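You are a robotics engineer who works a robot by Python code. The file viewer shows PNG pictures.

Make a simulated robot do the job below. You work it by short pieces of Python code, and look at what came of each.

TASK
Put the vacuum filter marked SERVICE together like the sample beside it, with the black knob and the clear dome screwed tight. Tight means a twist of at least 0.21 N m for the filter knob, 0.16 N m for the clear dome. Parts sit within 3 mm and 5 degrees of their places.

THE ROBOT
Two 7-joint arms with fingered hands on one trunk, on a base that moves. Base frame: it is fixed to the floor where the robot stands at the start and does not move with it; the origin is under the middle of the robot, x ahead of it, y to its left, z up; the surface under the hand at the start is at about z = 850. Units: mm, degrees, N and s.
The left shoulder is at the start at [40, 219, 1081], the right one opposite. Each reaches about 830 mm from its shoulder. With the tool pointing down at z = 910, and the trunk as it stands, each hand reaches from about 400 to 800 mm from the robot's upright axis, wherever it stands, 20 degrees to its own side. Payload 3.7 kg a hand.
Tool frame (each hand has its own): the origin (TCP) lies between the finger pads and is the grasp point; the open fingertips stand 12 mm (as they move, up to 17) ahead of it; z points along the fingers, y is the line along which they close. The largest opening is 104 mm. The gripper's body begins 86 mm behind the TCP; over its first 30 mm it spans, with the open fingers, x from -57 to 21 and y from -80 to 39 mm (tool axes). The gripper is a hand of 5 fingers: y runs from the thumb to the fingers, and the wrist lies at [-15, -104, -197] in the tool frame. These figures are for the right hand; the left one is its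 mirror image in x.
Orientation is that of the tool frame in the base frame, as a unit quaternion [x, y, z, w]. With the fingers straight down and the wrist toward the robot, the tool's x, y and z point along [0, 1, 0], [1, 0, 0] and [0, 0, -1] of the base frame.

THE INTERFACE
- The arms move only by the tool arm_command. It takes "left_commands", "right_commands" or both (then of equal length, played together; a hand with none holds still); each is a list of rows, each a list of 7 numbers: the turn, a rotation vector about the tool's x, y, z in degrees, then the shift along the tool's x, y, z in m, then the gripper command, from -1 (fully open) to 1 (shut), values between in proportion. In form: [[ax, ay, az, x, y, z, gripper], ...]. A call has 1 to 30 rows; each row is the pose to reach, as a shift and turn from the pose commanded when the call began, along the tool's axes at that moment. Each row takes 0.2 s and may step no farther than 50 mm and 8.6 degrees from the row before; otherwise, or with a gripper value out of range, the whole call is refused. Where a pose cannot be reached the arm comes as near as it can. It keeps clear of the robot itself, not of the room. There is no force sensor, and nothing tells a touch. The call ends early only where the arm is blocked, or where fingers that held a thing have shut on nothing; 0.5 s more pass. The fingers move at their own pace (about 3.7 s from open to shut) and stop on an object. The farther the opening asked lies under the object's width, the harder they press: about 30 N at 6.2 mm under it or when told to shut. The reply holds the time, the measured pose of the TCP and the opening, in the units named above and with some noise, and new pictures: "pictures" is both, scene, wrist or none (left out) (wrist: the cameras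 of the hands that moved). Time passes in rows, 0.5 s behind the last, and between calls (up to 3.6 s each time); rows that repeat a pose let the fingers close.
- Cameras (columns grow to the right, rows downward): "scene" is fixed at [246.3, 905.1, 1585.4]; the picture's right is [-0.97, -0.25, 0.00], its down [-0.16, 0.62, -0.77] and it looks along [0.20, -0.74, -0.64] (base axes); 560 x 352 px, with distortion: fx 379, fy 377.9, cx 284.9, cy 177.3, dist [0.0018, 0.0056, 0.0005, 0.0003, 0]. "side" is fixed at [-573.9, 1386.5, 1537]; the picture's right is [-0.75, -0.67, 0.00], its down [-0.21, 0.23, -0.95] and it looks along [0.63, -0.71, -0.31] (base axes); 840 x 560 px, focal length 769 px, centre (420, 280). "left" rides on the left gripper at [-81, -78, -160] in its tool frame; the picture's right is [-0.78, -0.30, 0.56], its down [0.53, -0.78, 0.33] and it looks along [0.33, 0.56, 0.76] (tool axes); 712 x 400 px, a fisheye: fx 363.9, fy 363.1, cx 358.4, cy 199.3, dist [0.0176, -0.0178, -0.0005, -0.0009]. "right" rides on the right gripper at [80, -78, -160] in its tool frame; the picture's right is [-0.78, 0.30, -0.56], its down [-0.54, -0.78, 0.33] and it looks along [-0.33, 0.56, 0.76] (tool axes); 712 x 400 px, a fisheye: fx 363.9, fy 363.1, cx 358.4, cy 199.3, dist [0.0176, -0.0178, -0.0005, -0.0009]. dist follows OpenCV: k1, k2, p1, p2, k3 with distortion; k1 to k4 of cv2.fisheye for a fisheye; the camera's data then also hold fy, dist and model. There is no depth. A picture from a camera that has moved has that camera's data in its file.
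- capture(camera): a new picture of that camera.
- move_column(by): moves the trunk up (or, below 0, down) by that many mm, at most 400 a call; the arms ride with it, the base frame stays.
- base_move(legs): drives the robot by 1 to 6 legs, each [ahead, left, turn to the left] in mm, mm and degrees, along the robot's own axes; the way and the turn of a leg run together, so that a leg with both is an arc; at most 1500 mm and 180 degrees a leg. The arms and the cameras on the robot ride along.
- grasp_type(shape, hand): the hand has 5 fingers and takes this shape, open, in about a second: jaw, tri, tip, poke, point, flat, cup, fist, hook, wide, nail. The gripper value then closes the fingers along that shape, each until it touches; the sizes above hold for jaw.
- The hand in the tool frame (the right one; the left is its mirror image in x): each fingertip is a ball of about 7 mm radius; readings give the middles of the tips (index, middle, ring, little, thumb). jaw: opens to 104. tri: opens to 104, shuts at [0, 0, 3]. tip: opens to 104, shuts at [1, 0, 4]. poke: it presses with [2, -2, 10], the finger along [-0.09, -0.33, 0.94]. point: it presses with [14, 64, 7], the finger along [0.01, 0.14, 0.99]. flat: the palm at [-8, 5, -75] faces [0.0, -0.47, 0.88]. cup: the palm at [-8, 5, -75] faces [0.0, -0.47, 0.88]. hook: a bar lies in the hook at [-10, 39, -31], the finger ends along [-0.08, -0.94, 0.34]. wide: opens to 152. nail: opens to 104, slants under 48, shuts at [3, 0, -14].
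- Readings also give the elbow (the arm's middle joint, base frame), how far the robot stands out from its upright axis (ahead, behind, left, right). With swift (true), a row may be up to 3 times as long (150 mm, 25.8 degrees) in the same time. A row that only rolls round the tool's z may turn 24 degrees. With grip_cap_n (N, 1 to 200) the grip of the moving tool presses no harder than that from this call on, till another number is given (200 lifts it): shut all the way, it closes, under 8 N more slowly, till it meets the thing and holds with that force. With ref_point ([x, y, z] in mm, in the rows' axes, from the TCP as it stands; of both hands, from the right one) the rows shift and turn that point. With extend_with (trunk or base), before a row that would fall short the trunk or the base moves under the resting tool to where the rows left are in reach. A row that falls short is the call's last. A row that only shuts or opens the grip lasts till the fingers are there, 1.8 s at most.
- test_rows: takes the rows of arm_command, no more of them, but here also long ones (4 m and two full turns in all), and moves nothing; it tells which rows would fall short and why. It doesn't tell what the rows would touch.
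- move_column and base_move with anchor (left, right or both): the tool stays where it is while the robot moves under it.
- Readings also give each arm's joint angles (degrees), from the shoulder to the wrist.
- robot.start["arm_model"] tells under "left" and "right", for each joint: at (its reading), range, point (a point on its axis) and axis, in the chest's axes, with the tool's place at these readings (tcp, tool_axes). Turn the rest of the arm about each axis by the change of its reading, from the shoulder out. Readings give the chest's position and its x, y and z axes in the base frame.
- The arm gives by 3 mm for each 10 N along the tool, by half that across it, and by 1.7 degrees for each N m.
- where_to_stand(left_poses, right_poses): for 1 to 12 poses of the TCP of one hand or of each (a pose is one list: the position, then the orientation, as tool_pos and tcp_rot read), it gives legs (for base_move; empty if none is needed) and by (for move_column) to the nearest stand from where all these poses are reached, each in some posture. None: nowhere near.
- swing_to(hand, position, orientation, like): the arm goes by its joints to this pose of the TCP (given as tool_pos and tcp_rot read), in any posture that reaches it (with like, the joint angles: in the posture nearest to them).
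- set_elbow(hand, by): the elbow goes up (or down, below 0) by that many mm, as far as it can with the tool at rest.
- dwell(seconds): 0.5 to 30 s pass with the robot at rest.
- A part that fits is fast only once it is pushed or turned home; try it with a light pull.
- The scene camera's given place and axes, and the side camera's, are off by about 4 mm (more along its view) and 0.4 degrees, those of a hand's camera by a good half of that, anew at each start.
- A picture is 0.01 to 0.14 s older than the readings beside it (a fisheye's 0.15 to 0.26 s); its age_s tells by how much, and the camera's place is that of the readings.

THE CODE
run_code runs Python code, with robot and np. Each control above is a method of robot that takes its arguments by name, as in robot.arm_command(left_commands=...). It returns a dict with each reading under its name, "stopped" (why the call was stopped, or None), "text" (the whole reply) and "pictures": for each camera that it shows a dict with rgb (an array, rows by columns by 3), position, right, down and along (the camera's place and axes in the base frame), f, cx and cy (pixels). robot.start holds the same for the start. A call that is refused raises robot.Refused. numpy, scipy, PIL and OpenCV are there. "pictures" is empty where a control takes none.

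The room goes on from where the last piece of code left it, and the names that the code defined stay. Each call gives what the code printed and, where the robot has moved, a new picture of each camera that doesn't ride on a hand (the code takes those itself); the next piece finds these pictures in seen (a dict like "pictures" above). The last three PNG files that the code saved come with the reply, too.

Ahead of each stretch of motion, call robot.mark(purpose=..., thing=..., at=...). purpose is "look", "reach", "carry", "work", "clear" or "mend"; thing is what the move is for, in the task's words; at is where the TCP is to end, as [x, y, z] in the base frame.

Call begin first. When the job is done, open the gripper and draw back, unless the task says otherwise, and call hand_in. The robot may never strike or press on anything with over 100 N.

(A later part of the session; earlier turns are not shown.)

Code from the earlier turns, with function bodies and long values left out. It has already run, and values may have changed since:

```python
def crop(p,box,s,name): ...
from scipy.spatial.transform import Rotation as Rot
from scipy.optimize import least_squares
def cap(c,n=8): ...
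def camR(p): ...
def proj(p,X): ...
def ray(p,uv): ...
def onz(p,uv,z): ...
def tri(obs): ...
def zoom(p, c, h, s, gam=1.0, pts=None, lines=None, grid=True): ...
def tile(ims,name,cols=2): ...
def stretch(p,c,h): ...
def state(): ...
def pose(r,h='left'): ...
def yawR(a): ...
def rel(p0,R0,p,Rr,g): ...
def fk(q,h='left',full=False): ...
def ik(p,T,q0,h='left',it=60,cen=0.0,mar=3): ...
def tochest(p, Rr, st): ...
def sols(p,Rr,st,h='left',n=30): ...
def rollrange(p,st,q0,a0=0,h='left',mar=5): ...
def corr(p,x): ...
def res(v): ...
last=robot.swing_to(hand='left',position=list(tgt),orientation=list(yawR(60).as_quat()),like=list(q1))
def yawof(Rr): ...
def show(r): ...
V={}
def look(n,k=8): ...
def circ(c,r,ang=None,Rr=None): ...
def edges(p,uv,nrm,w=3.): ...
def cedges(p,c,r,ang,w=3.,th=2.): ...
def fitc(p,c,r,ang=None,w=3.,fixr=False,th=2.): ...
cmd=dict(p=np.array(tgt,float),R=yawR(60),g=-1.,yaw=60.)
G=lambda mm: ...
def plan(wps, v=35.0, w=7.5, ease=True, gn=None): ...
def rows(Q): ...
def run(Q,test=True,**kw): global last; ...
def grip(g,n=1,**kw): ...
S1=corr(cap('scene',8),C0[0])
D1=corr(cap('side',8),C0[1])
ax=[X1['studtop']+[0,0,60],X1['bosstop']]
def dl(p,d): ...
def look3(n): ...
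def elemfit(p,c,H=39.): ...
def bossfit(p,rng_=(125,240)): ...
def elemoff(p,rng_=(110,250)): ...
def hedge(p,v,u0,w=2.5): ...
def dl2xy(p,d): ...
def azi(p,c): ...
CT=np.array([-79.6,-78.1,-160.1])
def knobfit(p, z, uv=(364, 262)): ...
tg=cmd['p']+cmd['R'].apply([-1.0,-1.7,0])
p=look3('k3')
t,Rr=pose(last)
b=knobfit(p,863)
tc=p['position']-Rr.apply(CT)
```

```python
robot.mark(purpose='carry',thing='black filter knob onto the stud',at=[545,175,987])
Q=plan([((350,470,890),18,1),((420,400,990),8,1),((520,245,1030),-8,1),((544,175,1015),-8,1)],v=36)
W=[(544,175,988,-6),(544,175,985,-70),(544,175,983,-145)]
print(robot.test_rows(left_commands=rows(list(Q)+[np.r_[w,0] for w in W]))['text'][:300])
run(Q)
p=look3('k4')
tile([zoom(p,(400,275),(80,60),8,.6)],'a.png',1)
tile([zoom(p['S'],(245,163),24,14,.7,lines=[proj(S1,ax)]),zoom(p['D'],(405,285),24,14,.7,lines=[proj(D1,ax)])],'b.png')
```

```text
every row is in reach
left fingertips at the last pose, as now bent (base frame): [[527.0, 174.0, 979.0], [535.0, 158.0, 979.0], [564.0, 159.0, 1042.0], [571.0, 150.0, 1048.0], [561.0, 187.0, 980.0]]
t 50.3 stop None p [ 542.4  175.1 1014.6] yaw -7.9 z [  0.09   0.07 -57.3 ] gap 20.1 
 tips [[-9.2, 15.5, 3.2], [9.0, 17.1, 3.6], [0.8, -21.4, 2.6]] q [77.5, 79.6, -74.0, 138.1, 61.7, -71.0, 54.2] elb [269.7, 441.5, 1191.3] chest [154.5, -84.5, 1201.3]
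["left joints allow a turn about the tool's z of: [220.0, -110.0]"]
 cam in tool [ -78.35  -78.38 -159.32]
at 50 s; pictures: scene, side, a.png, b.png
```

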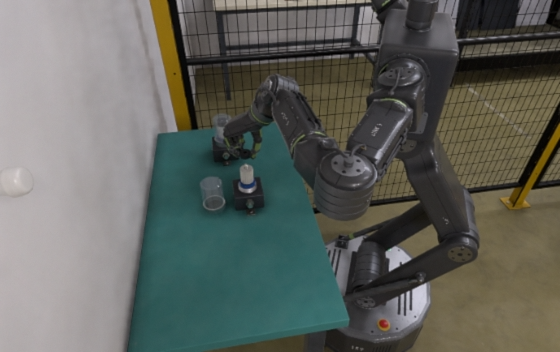

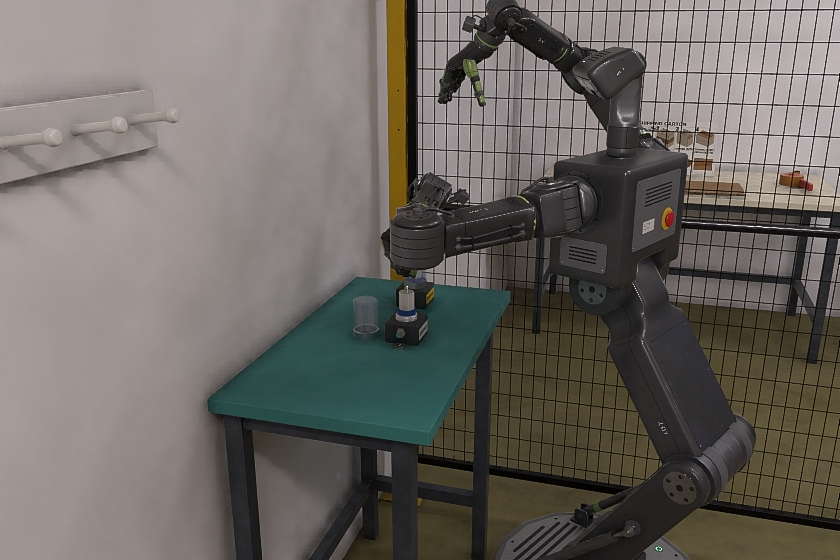

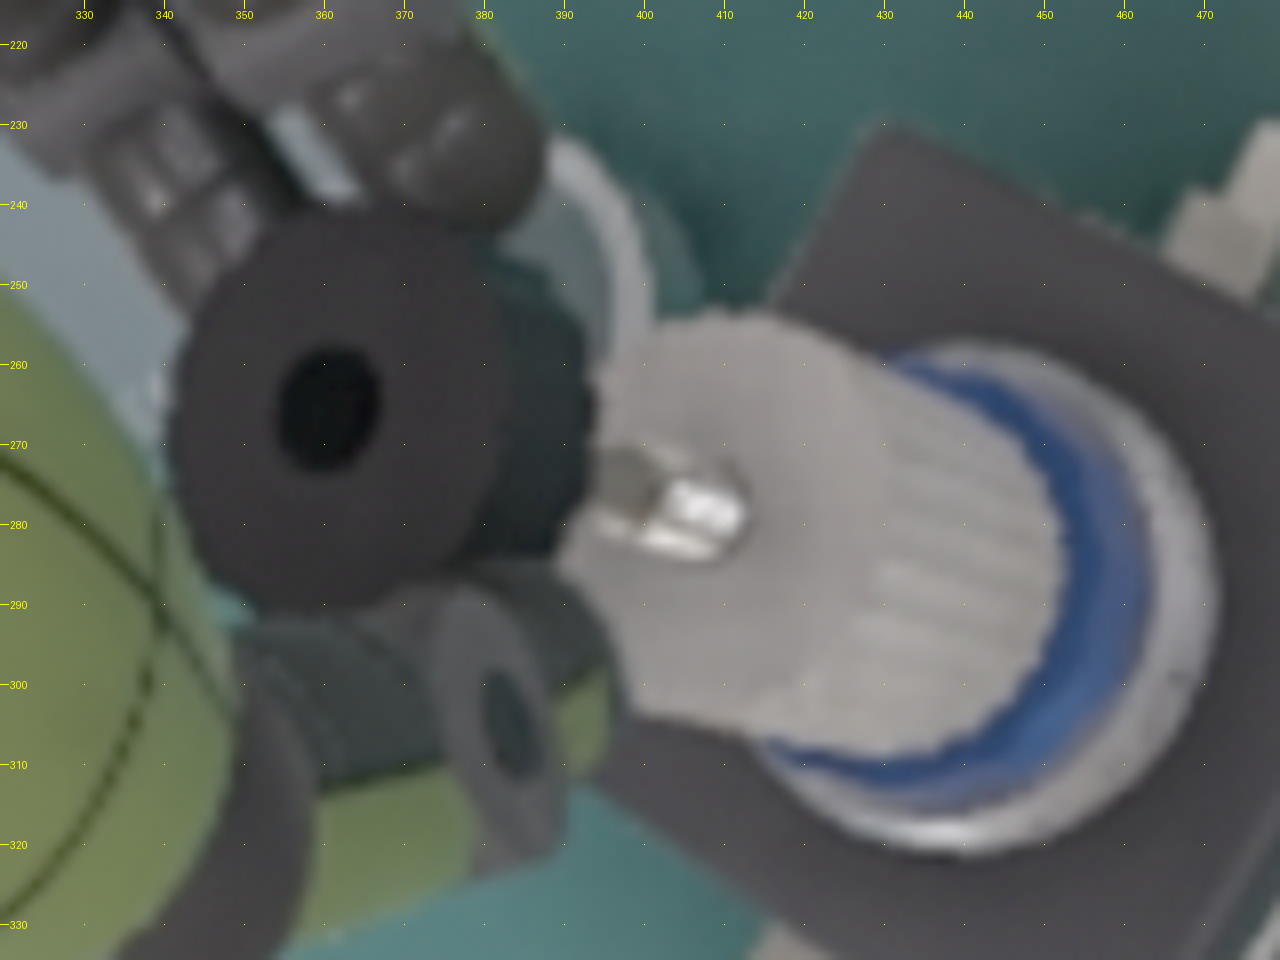

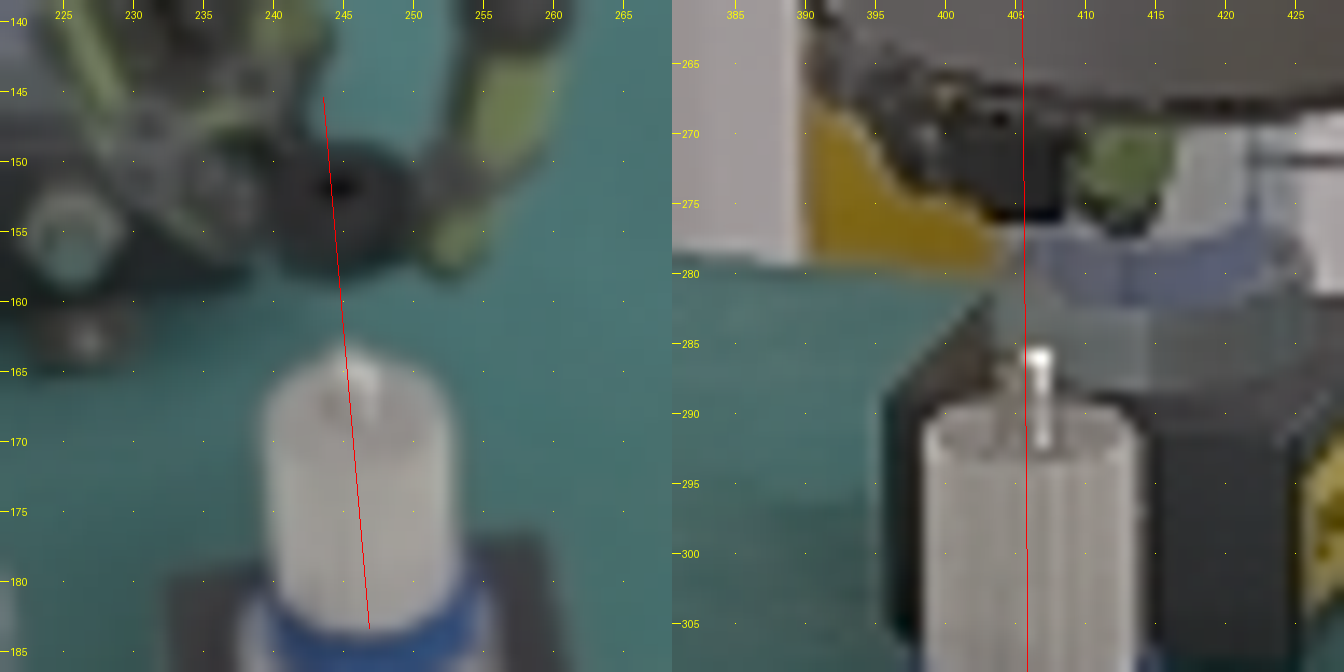

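```python
def gam(p,g=.5):
    q=dict(p); q['rgb']=255*(p['rgb']/255.)**g; return q
def fit3(p,c,parts,fixz=True,w=2.5,tilt0=(0,0),th=1.5,free=()):
    # parts: list of [r,dz,angles rel. to view azimuth]; free: list of (part,field) refined too
    az=azi(p,c); v=np.r_[c,tilt0,[parts[i][j] for i,j in free]].astype(float)
    def un(v):
        pp=[list(x) for x in parts]
        for k,(i,j) in enumerate(free): pp[i][j]=v[5+k]
        Rr=Rot.from_rotvec([-v[4],v[3],0],degrees=True); return np.r_[v[:2],c[2] if fixz else v[2]],Rr,pp
    for ww in (w,min(w,2),1.5):
        cc,Rr,pp=un(v); E=[]
        for r,dz,an in pp:
            c2=cc+Rr.apply([0,0,dz]); an=az+np.array(an,float)
            uv=proj(p,circ(c2,r,an,Rr)); tg=proj(p,circ(c2,r,an+1,Rr))-uv; n=np.stack([tg[:,1],-tg[:,0]],1); n/=np.linalg.norm(n,axis=1)[:,None]
            e,s=edges(p,uv,n,ww); E.append(e[s>th])
        Ds=[np.array([ray(p,u) for u in e]) for e in E]
        def f(v):
            cc,Rr,pp=un(v); n=Rr.apply([0,0,1]); o=[]
            for (r,dz,an),d in zip(pp,Ds):
                if len(d)==0: continue
                c2=cc+n*dz; X=p['position']+d*(((c2-p['position'])@n)/(d@n))[:,None]; o.append(np.linalg.norm(X-c2,axis=1)-r)
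            return np.concatenate(o)
        s=least_squares(f,v,loss='soft_l1',f_scale=.3); v=s.x
    cc,Rr,pp=un(v); return dict(c=cc,tilt=v[3:5],R=Rr,e=np.vstack(E),res=np.abs(s.fun).mean(),free=v[5:])
def knob3(p,z,free=(),tilt0=(0,0),fixz=True):
    b=knobfit(p,z); return fit3(gam(p),b[0],[[4.4,0,np.r_[0:360:12]],[14.5,0,np.r_[-110:45:3,140:250:3]],[14.5,-11,np.r_[160:250:4]]],free=free,tilt0=tilt0,fixz=fixz)
ims=[]
HK=V['k3']['position'][2]-863
for n in ['k0','k1','k2','k3','k4']:
    p=V[n]; z=863 if n!='k4' else p['position'][2]-HK
    k=knob3(p,z,free=[(0,0),(1,0),(2,1)],tilt0=(2,2) if n=='k4' else (0,0)); print(n,k['c'],k['tilt'],k['free'],round(k['res'],2))
    if n in('k2','k3','k4'): ims.append(zoom(stretch(p,(368,266),22),(368,266),32,10,.7,pts=k['e']))
tile(ims,'a.png')
p=V['k4']; bo=bossfit(p,(110,250)); print(bo[0],bo[3],dl(p,k['c']-bo[0]),dl(p,onz(p,(397.7,275.3),975.5)-bo[0]))
```

```text
k0 [350.66 474.64 863.  ] [-1.29 -1.7 ] [  4.06  14.32 -11.18] 0.19
k1 [349.78 470.42 863.  ] [ 0.08 -0.12] [  4.09  14.31 -10.07] 0.18
k2 [350.43 472.48 863.  ] [-0.39  0.54] [  4.27  14.79 -11.15] 0.19
k3 [349.01 472.43 863.  ] [-1.36  1.64] [  4.31  14.74 -11.26] 0.22
k4 [ 544.11  178.68 1014.7 ] [2.32 4.43] [  4.35  14.76 -10.54] 0.2
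[545.19 177.42 897.  ] 0.15055437445537523 [-0.07  1.66] [-1.12  0.02]
at 50 s; pictures: a.png
```

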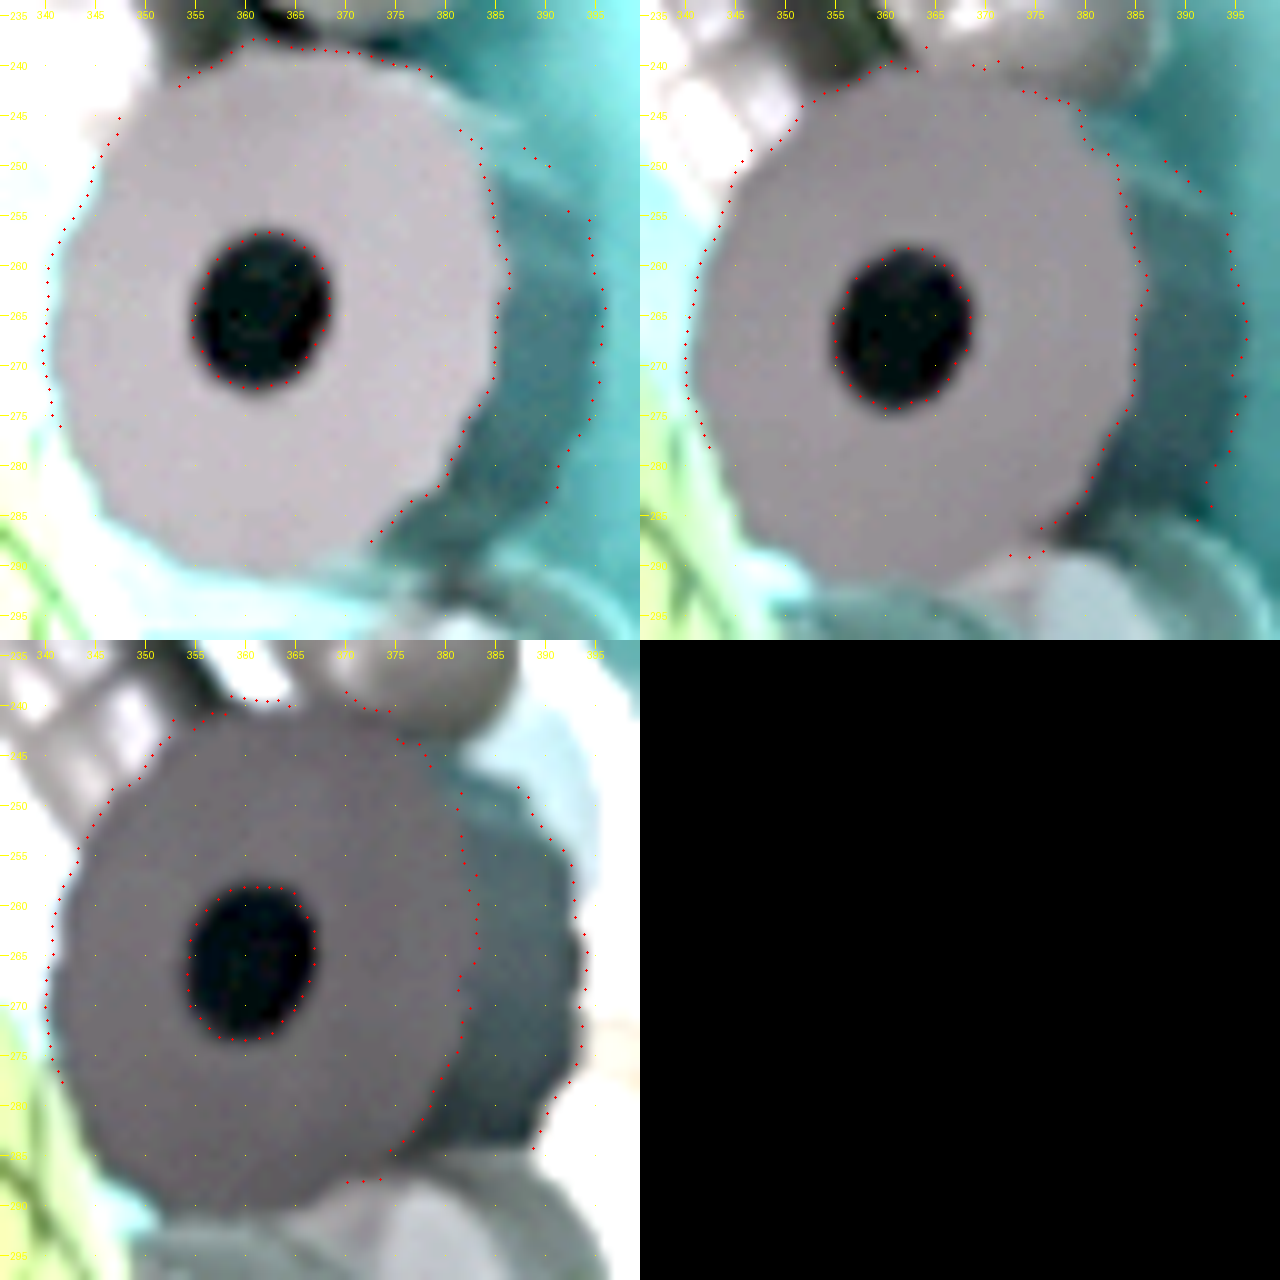

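```python
p=V['k4']
Rc=Rot.from_rotvec([4.0,-2.3,0],degrees=True); print(Rc.apply(k['R'].apply([0,0,1])))
TILT=yawR(-8).inv()*Rc*yawR(-8)
tg=cmd['p']+dl2xy(p,(-0.7,-1.66)); tg[2]=992
Q=plan([(tg,-10,1)],v=5)
W=[(544,174,986,-10),(544,174,985,-70),(544,174,983,-140)]
print(robot.test_rows(left_commands=rows(list(Q)+[np.r_[w,0] for w in W]))['text'][:300])
# blend the lean in over the rows
def rows(Q):
    T0=yawR(cmd['yaw']).inv()*cmd['R']; dv=(T0.inv()*TILT).as_rotvec(); n=min(len(Q),4)
    return [rel(cmd['p'],cmd['R'],q[:3],yawR(q[3])*T0*Rot.from_rotvec(dv*min(1,(i+1)/n)),float(np.clip(q[4],-1,1))) for i,q in enumerate(Q)]
if run(Q):
    p=look3('k5'); z=p['position'][2]-(V['k4']['position'][2]-pose(V['k4']['r'])[0][2])*0
    t,Rr=pose(last); tc=p['position']-Rr.apply(CT); z=tc[2]+1.1
    k=knob3(p,z,free=[(0,0),(1,0),(2,1)]); print(k['c'],k['tilt'],k['free'],round(k['res'],2))
    bo=bossfit(p,(110,250)); print(bo[0],bo[3],dl(p,k['c']-bo[0]))
    tile([zoom(p,(400,275),(80,60),8,.5,pts=np.vstack([k['e'],bo[2]]))],'a.png',1)
    tile([zoom(p['S'],(245,163),24,14,.6,lines=[proj(S1,ax)]),zoom(p['D'],(405,285),24,14,.6,lines=[proj(D1,ax)])],'b.png')
```

```text
[0.   0.01 1.  ]
every row is in reach
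left fingertips at the last pose, as now bent (base frame): [[527.0, 171.0, 979.0], [537.0, 156.0, 980.0], [562.0, 163.0, 1050.0], [571.0, 155.0, 1055.0], [561.0, 186.0, 979.0]]
t 51.6 stop None p [545.2 172.4 991.5] yaw -10.0 z [  2.27   3.7  -57.13] gap 18.9 
 tips [[-9.0, 14.8, 4.0], [8.1, 17.2, 4.3], [1.3, -21.7, 3.2]] q [74.1, 77.8, -76.5, 139.8, 52.4, -71.0, 55.7] elb [277.4, 437.9, 1183.6] chest [154.6, -84.6, 1201.3]
["left joints allow a turn about the tool's z of: [230.0, -100.0]"]
 cam in tool [ -79.35  -79.59 -158.98]
[544.87 175.79 991.45] [-0.18  1.1 ] [  4.5   14.84 -10.4 ] 0.25
[544.66 177.06 897.  ] 0.16794437228671139 [-0.64 -1.12]
at 52 s; pictures: scene, side, a.png, b.png
```

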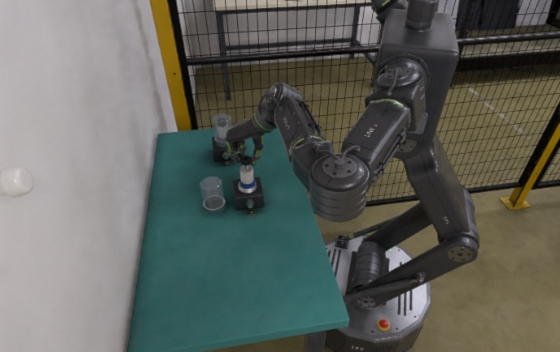

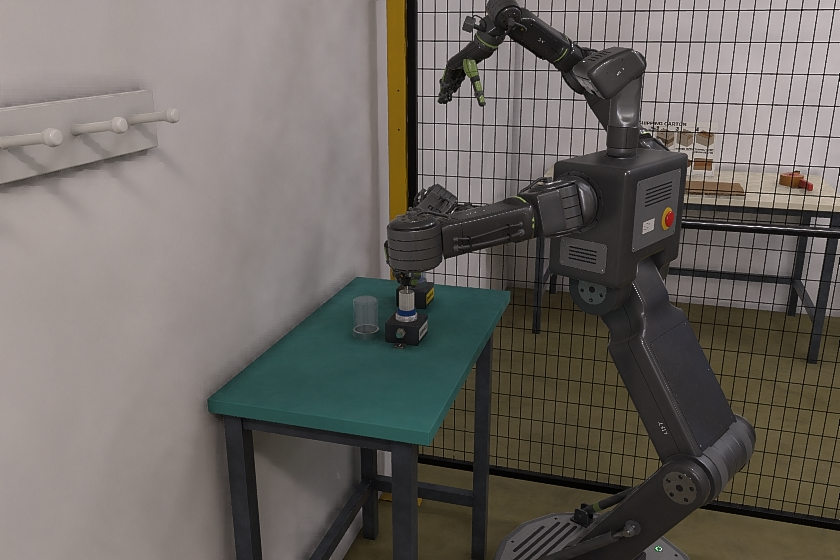

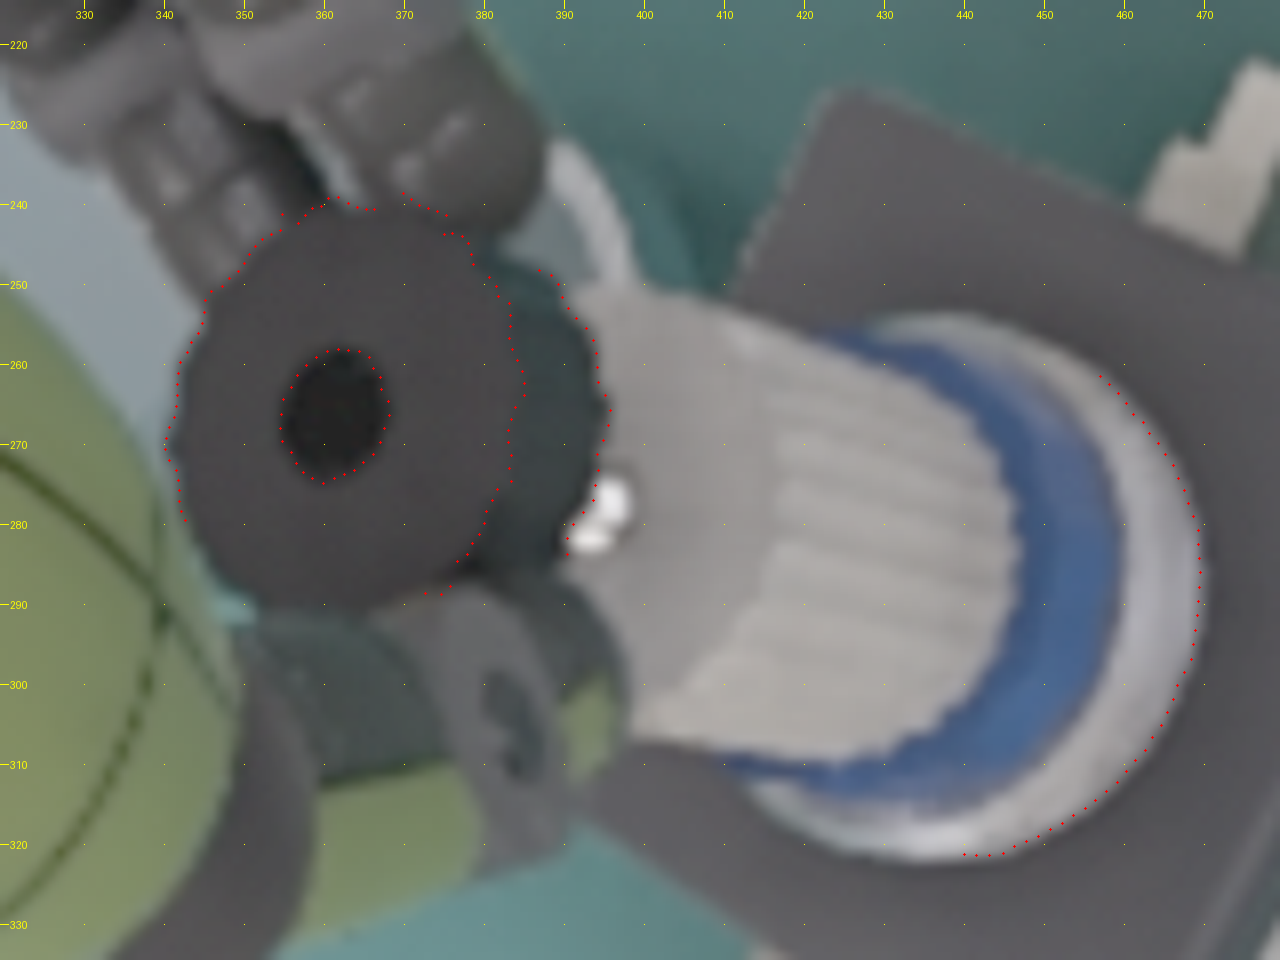

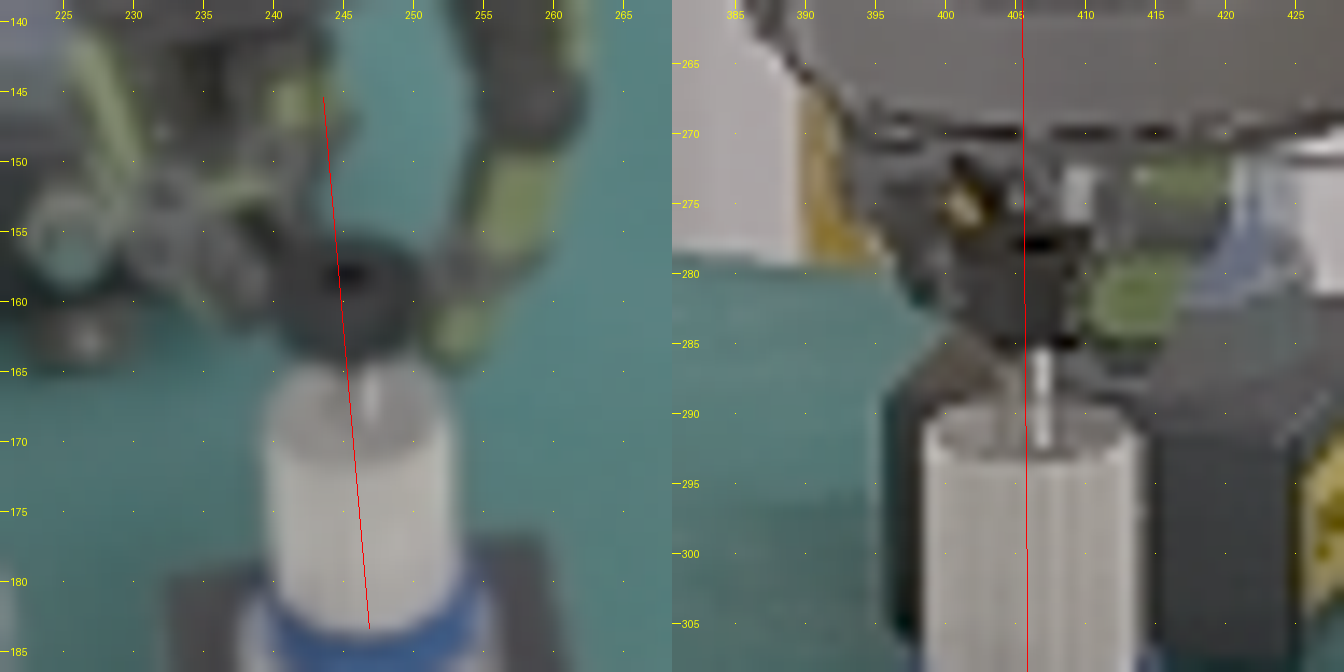

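```python
def kmeas(n,dz=1.1,pic=True):
    p=look3(n); t,Rr=pose(last); tc=p['position']-Rr.apply(CT); z=tc[2]+dz
    k=knob3(p,z,free=[(0,0),(1,0),(2,1)]); print(' knob',k['c'],'tilt',k['tilt'],k['free'],round(k['res'],2),'uv',proj(p,k['c'])[0],'in tool',Rr.inv().apply(k['c']-tc))
    bo=bossfit(p,(120,250)); print(' boss',bo[0],round(bo[3],2),'knob-boss',dl(p,k['c']-bo[0]),'cmd',cmd['p'])
    if pic:
        tile([zoom(p,(400,275),(80,60),7,.5,pts=np.vstack([k['e'],bo[2]]))],'a.png',1)
        tile([zoom(p['S'],(245,163),20,14,.6,lines=[proj(S1,ax)]),zoom(p['D'],(405,285),20,14,.6,lines=[proj(D1,ax)])],'b.png')
    p['k']=k; p['bo']=bo; return p
tg=cmd['p']+dl2xy(V['k5'],(0.4,0.9))
Q=np.array([np.r_[tg[:2],z,-10,1] for z in (991,989.5,988,986.7,986)])
run(Q); p=kmeas('k6')
```

```text
t 52.8 stop None p [544.2 174.3 986.7] yaw -10.0 z [  2.36   3.78 -57.13] gap 20.0 
 tips [[-9.0, 14.8, 4.0], [9.3, 16.3, 3.2], [-0.4, -21.8, 2.9]] q [73.3, 78.0, -76.9, 139.7, 51.3, -70.2, 56.0] elb [274.9, 440.0, 1181.1] chest [154.6, -84.5, 1201.3]
["left joints allow a turn about the tool's z of: [230.0, -100.0]"]
 cam in tool [ -79.46  -78.46 -160.5 ]
 knob [543.97 176.61 988.2 ] tilt [-1.42 -0.88] [  4.42  14.72 -10.58] 0.22 uv [362.45 266.34] in tool [ 2.2  -0.23 -0.95]
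 boss [544.82 177.44 897.  ] 0.13 knob-boss [-1.19 -0.11] cmd [544.2  174.21 986.  ]
at 53 s; pictures: scene, side, a.png, b.png
```

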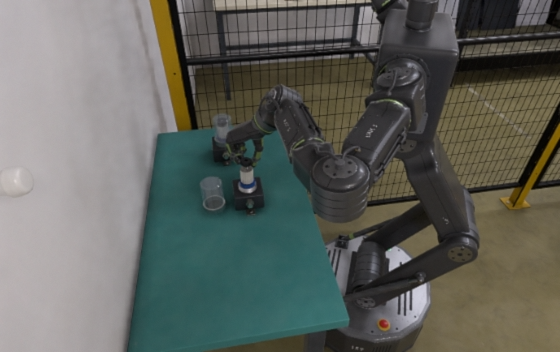

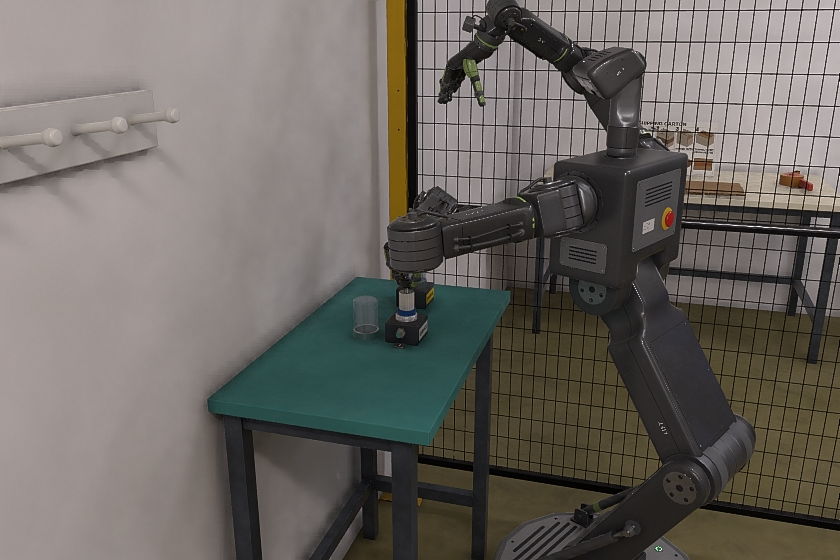

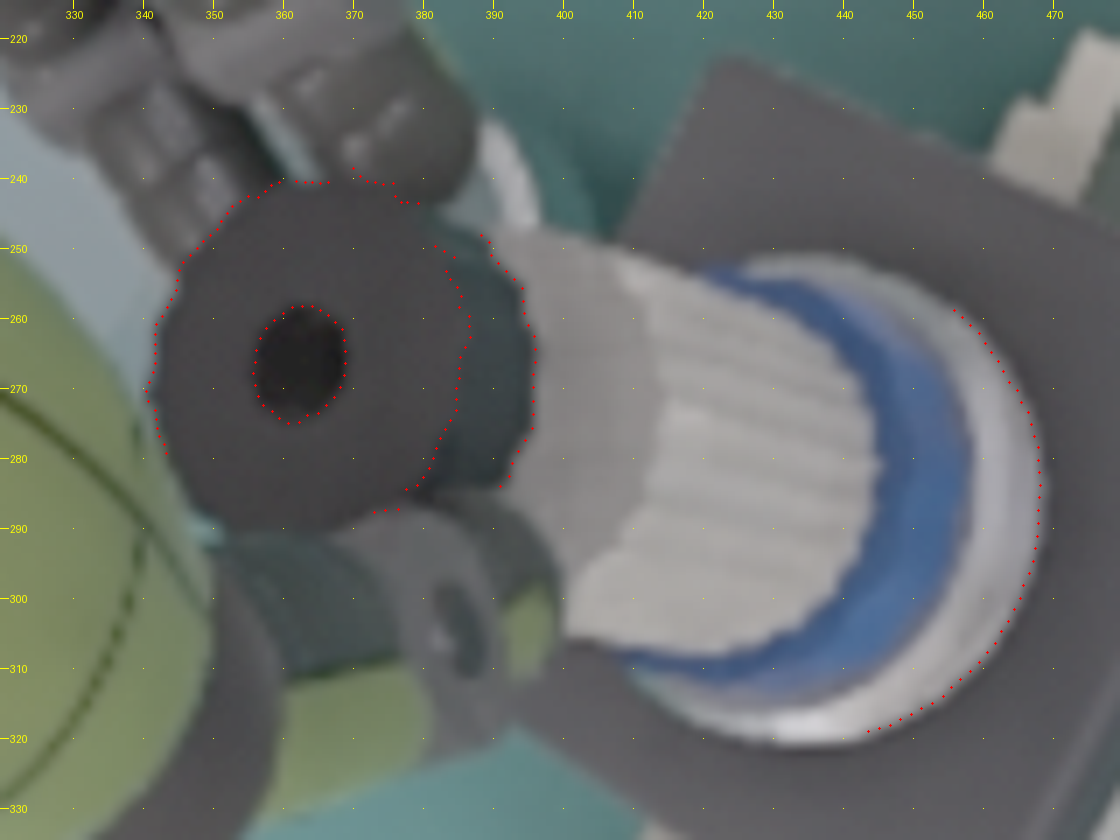

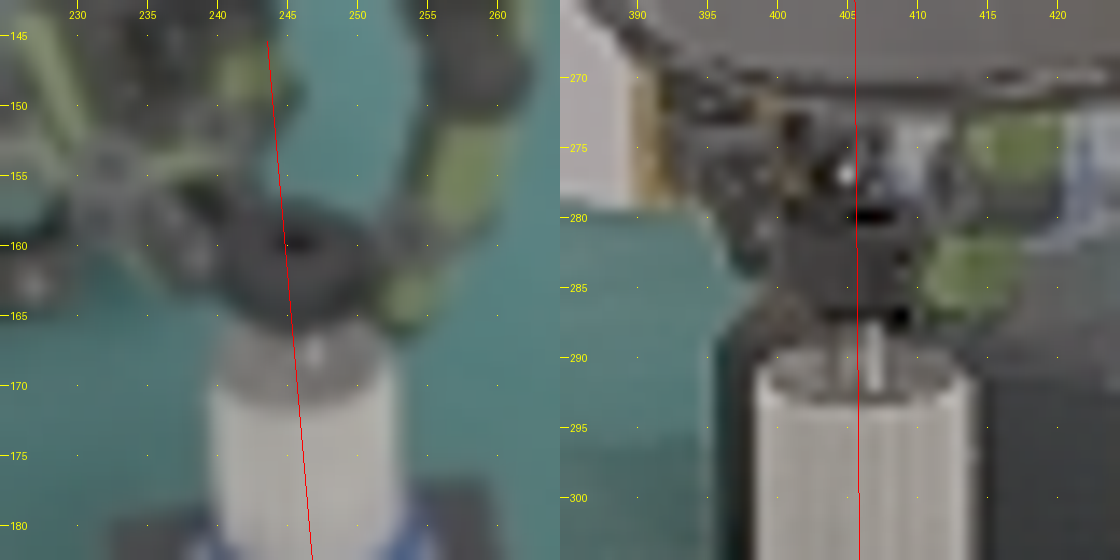

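```python
tg=cmd['p']+dl2xy(V['k6'],(0.9,0.1))
Q=np.array([np.r_[tg[:2],z,-10,1] for z in (986,985,984,983.3)])
run(Q); p=kmeas('k7',dz=0)
```

```text
t 53.7 stop None p [545.2 175.4 983.7] yaw -10.0 z [  2.36   3.78 -57.13] gap 19.3 
 tips [[-9.0, 14.8, 4.0], [7.8, 17.6, 3.8], [-0.2, -21.9, 3.8]] q [72.8, 78.0, -77.2, 139.4, 50.7, -69.8, 56.0] elb [274.9, 440.0, 1181.1] chest [154.5, -84.5, 1201.3]
["left joints allow a turn about the tool's z of: [230.0, -100.0]"]
 cam in tool [ -79.37  -77.78 -160.07]
 knob [546.83 178.18 983.7 ] tilt [-1.42 -1.12] [  4.37  14.73 -10.83] 0.24 uv [362.2  265.82] in tool [2.78 0.8  0.22]
 boss [546.09 177.95 897.  ] 0.13 knob-boss [ 0.71 -0.29] cmd [544.84 174.85 983.3 ]
at 54 s; pictures: scene, side, a.png, b.png
```

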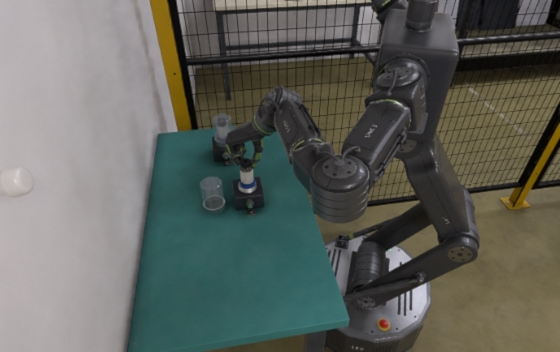

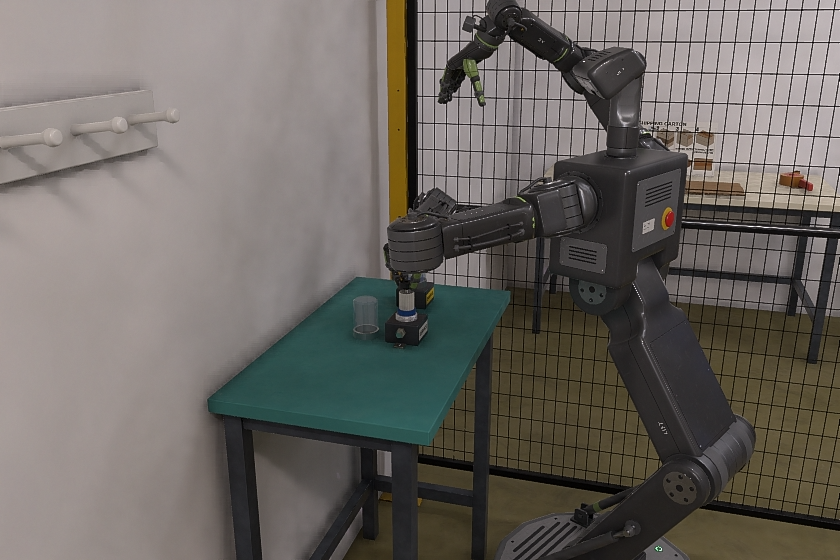

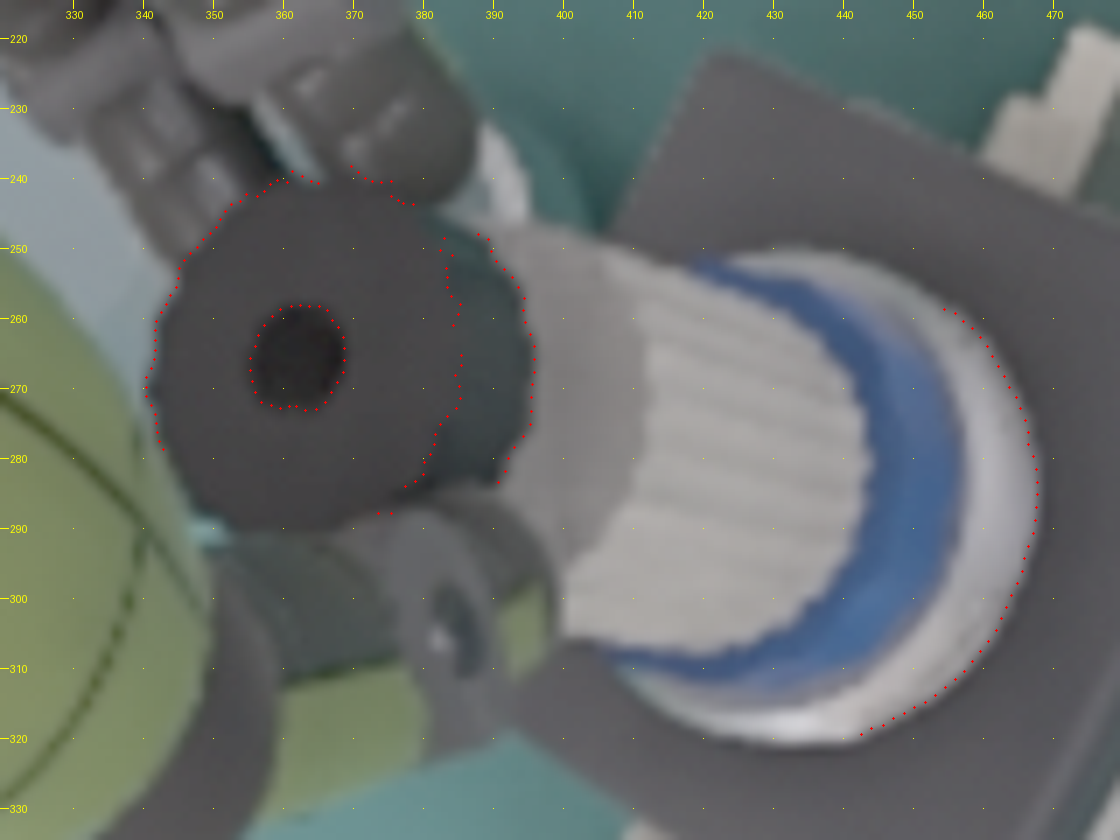

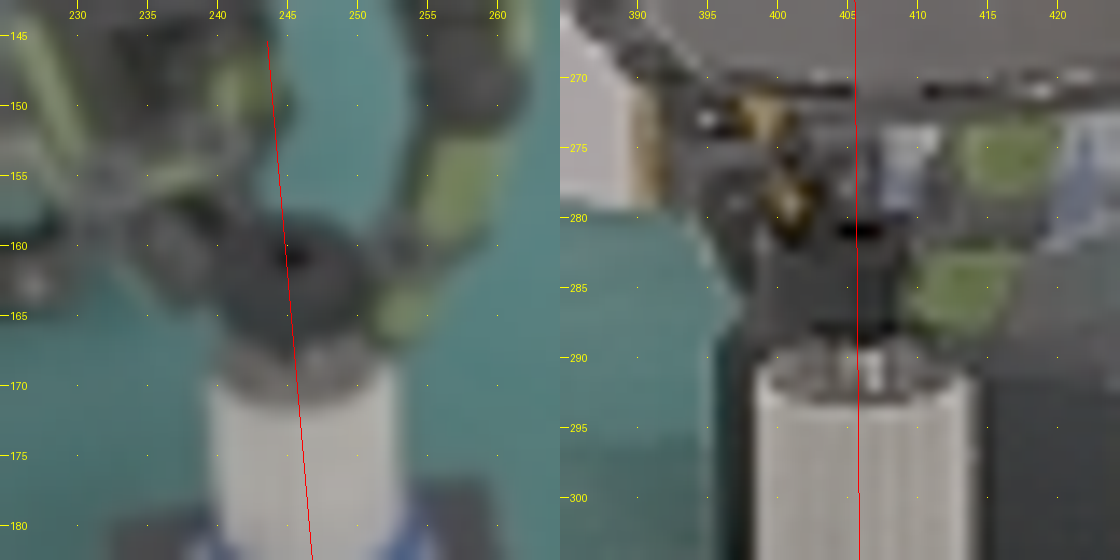

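```python
tg=cmd['p']+dl2xy(V['k7'],(-0.15,0.15))
Q=np.array([np.r_[tg[:2],z,-10,1] for z in (982,980.8,980)])
run(Q); p=kmeas('k8',dz=1.1)
```

```text
t 54.5 stop None p [544.6 175.2 981.8] yaw -10.0 z [  2.36   3.78 -57.13] gap 19.2 
 tips [[-9.0, 14.8, 4.0], [7.8, 17.6, 3.8], [-1.3, -21.0, 2.7]] q [72.4, 78.0, -77.4, 139.4, 50.1, -69.4, 56.1] elb [274.3, 436.3, 1183.0] chest [154.5, -84.4, 1201.3]
["left joints allow a turn about the tool's z of: [230.0, -100.0]"]
 cam in tool [ -79.48  -78.34 -158.39]
 knob [545.06 177.56 981.2 ] tilt [-0.38 -0.18] [  4.35  14.82 -10.53] 0.23 uv [361.74 266.01] in tool [ 2.24  0.27 -0.93]
 boss [544.87 178.17 897.  ] 0.17 knob-boss [-0.23 -0.6 ] cmd [544.63 174.88 980.  ]
at 55 s; pictures: scene, side, a.png, b.png
```

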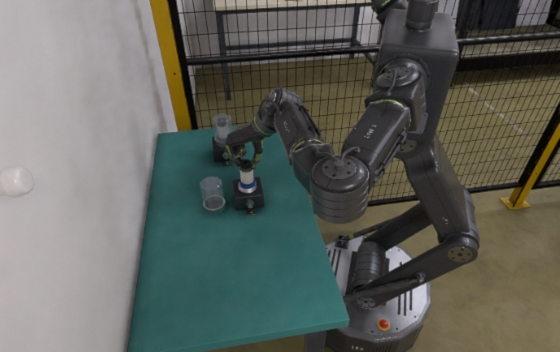

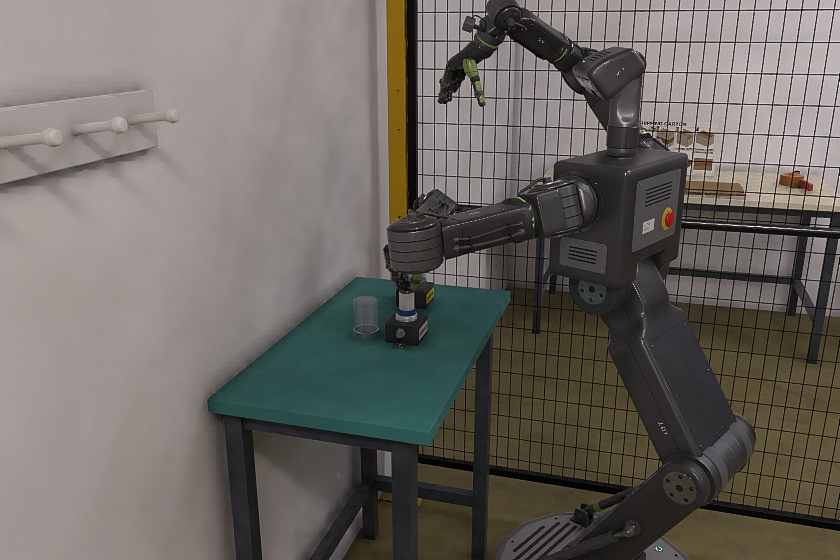

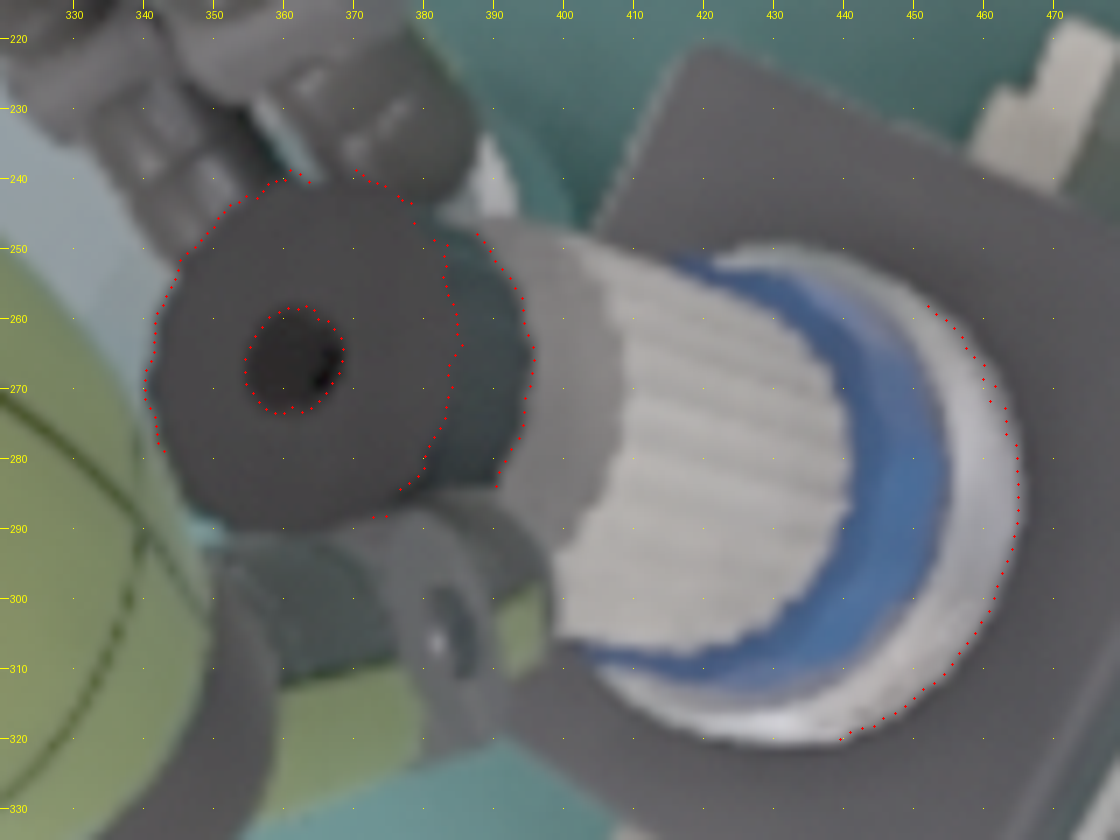

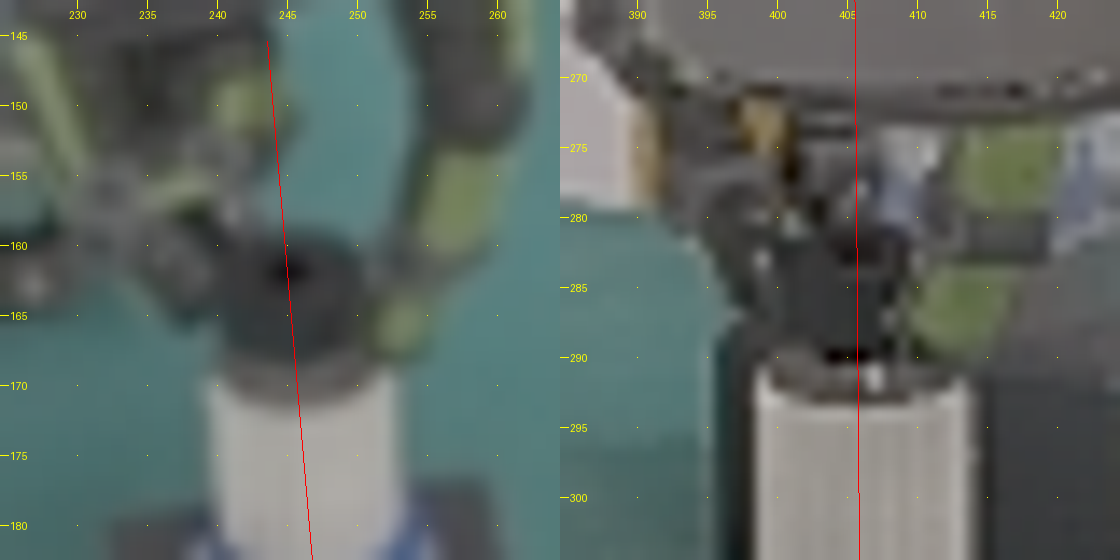

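```python
robot.mark(purpose='work',thing='screw the black filter knob tight',at=[544,177,975])
OFF=np.array([3.0,-1.5,0])
AX=cmd['p']+yawR(cmd['yaw']).apply(OFF); print(AX)
def turnQ(a0,a1,z0,z1,g,off,axp,step=8.3):
    n=int(np.ceil(abs(a1-a0)/step)); Q=[]
    for i in range(1,n+1):
        a=a0+(a1-a0)*i/n; P_=np.r_[axp[:2],0]-yawR(a).apply(off); Q.append([P_[0],P_[1],z0+(z1-z0)*i/n,a,g])
    return np.array(Q)
run(turnQ(-10,-75,979.3,978.3,1,OFF,AX)); p=kmeas('k9')
```

```text
[543.67 178.09 980.  ]
t 56.5 stop None p [541.5 175.8 980.4] yaw -75.1 z [  4.61  -0.78 -57.11] gap 20.1 
 tips [[-8.2, 14.9, 3.6], [10.0, 17.3, 3.9], [-1.0, -19.6, 2.8]] q [74.0, 80.0, -77.7, 117.4, 109.9, -56.2, -47.1] elb [266.1, 443.1, 1186.8] chest [155.2, -85.9, 1201.7]
["left joints allow a turn about the tool's z of: [160.0, -170.0]"]
 cam in tool [ -80.93  -78.71 -160.  ]
 knob [544.01 175.94 981.28] tilt [1.08 0.72] [  4.32  14.81 -10.7 ] 0.23 uv [359.48 265.4 ] in tool [ 3.84  1.15 -0.78]
 boss [543.5  176.06 897.  ] 0.21 knob-boss [0.51 0.11] cmd [541.16 175.86 978.3 ]
at 56 s; pictures: scene, side, a.png, b.png
```

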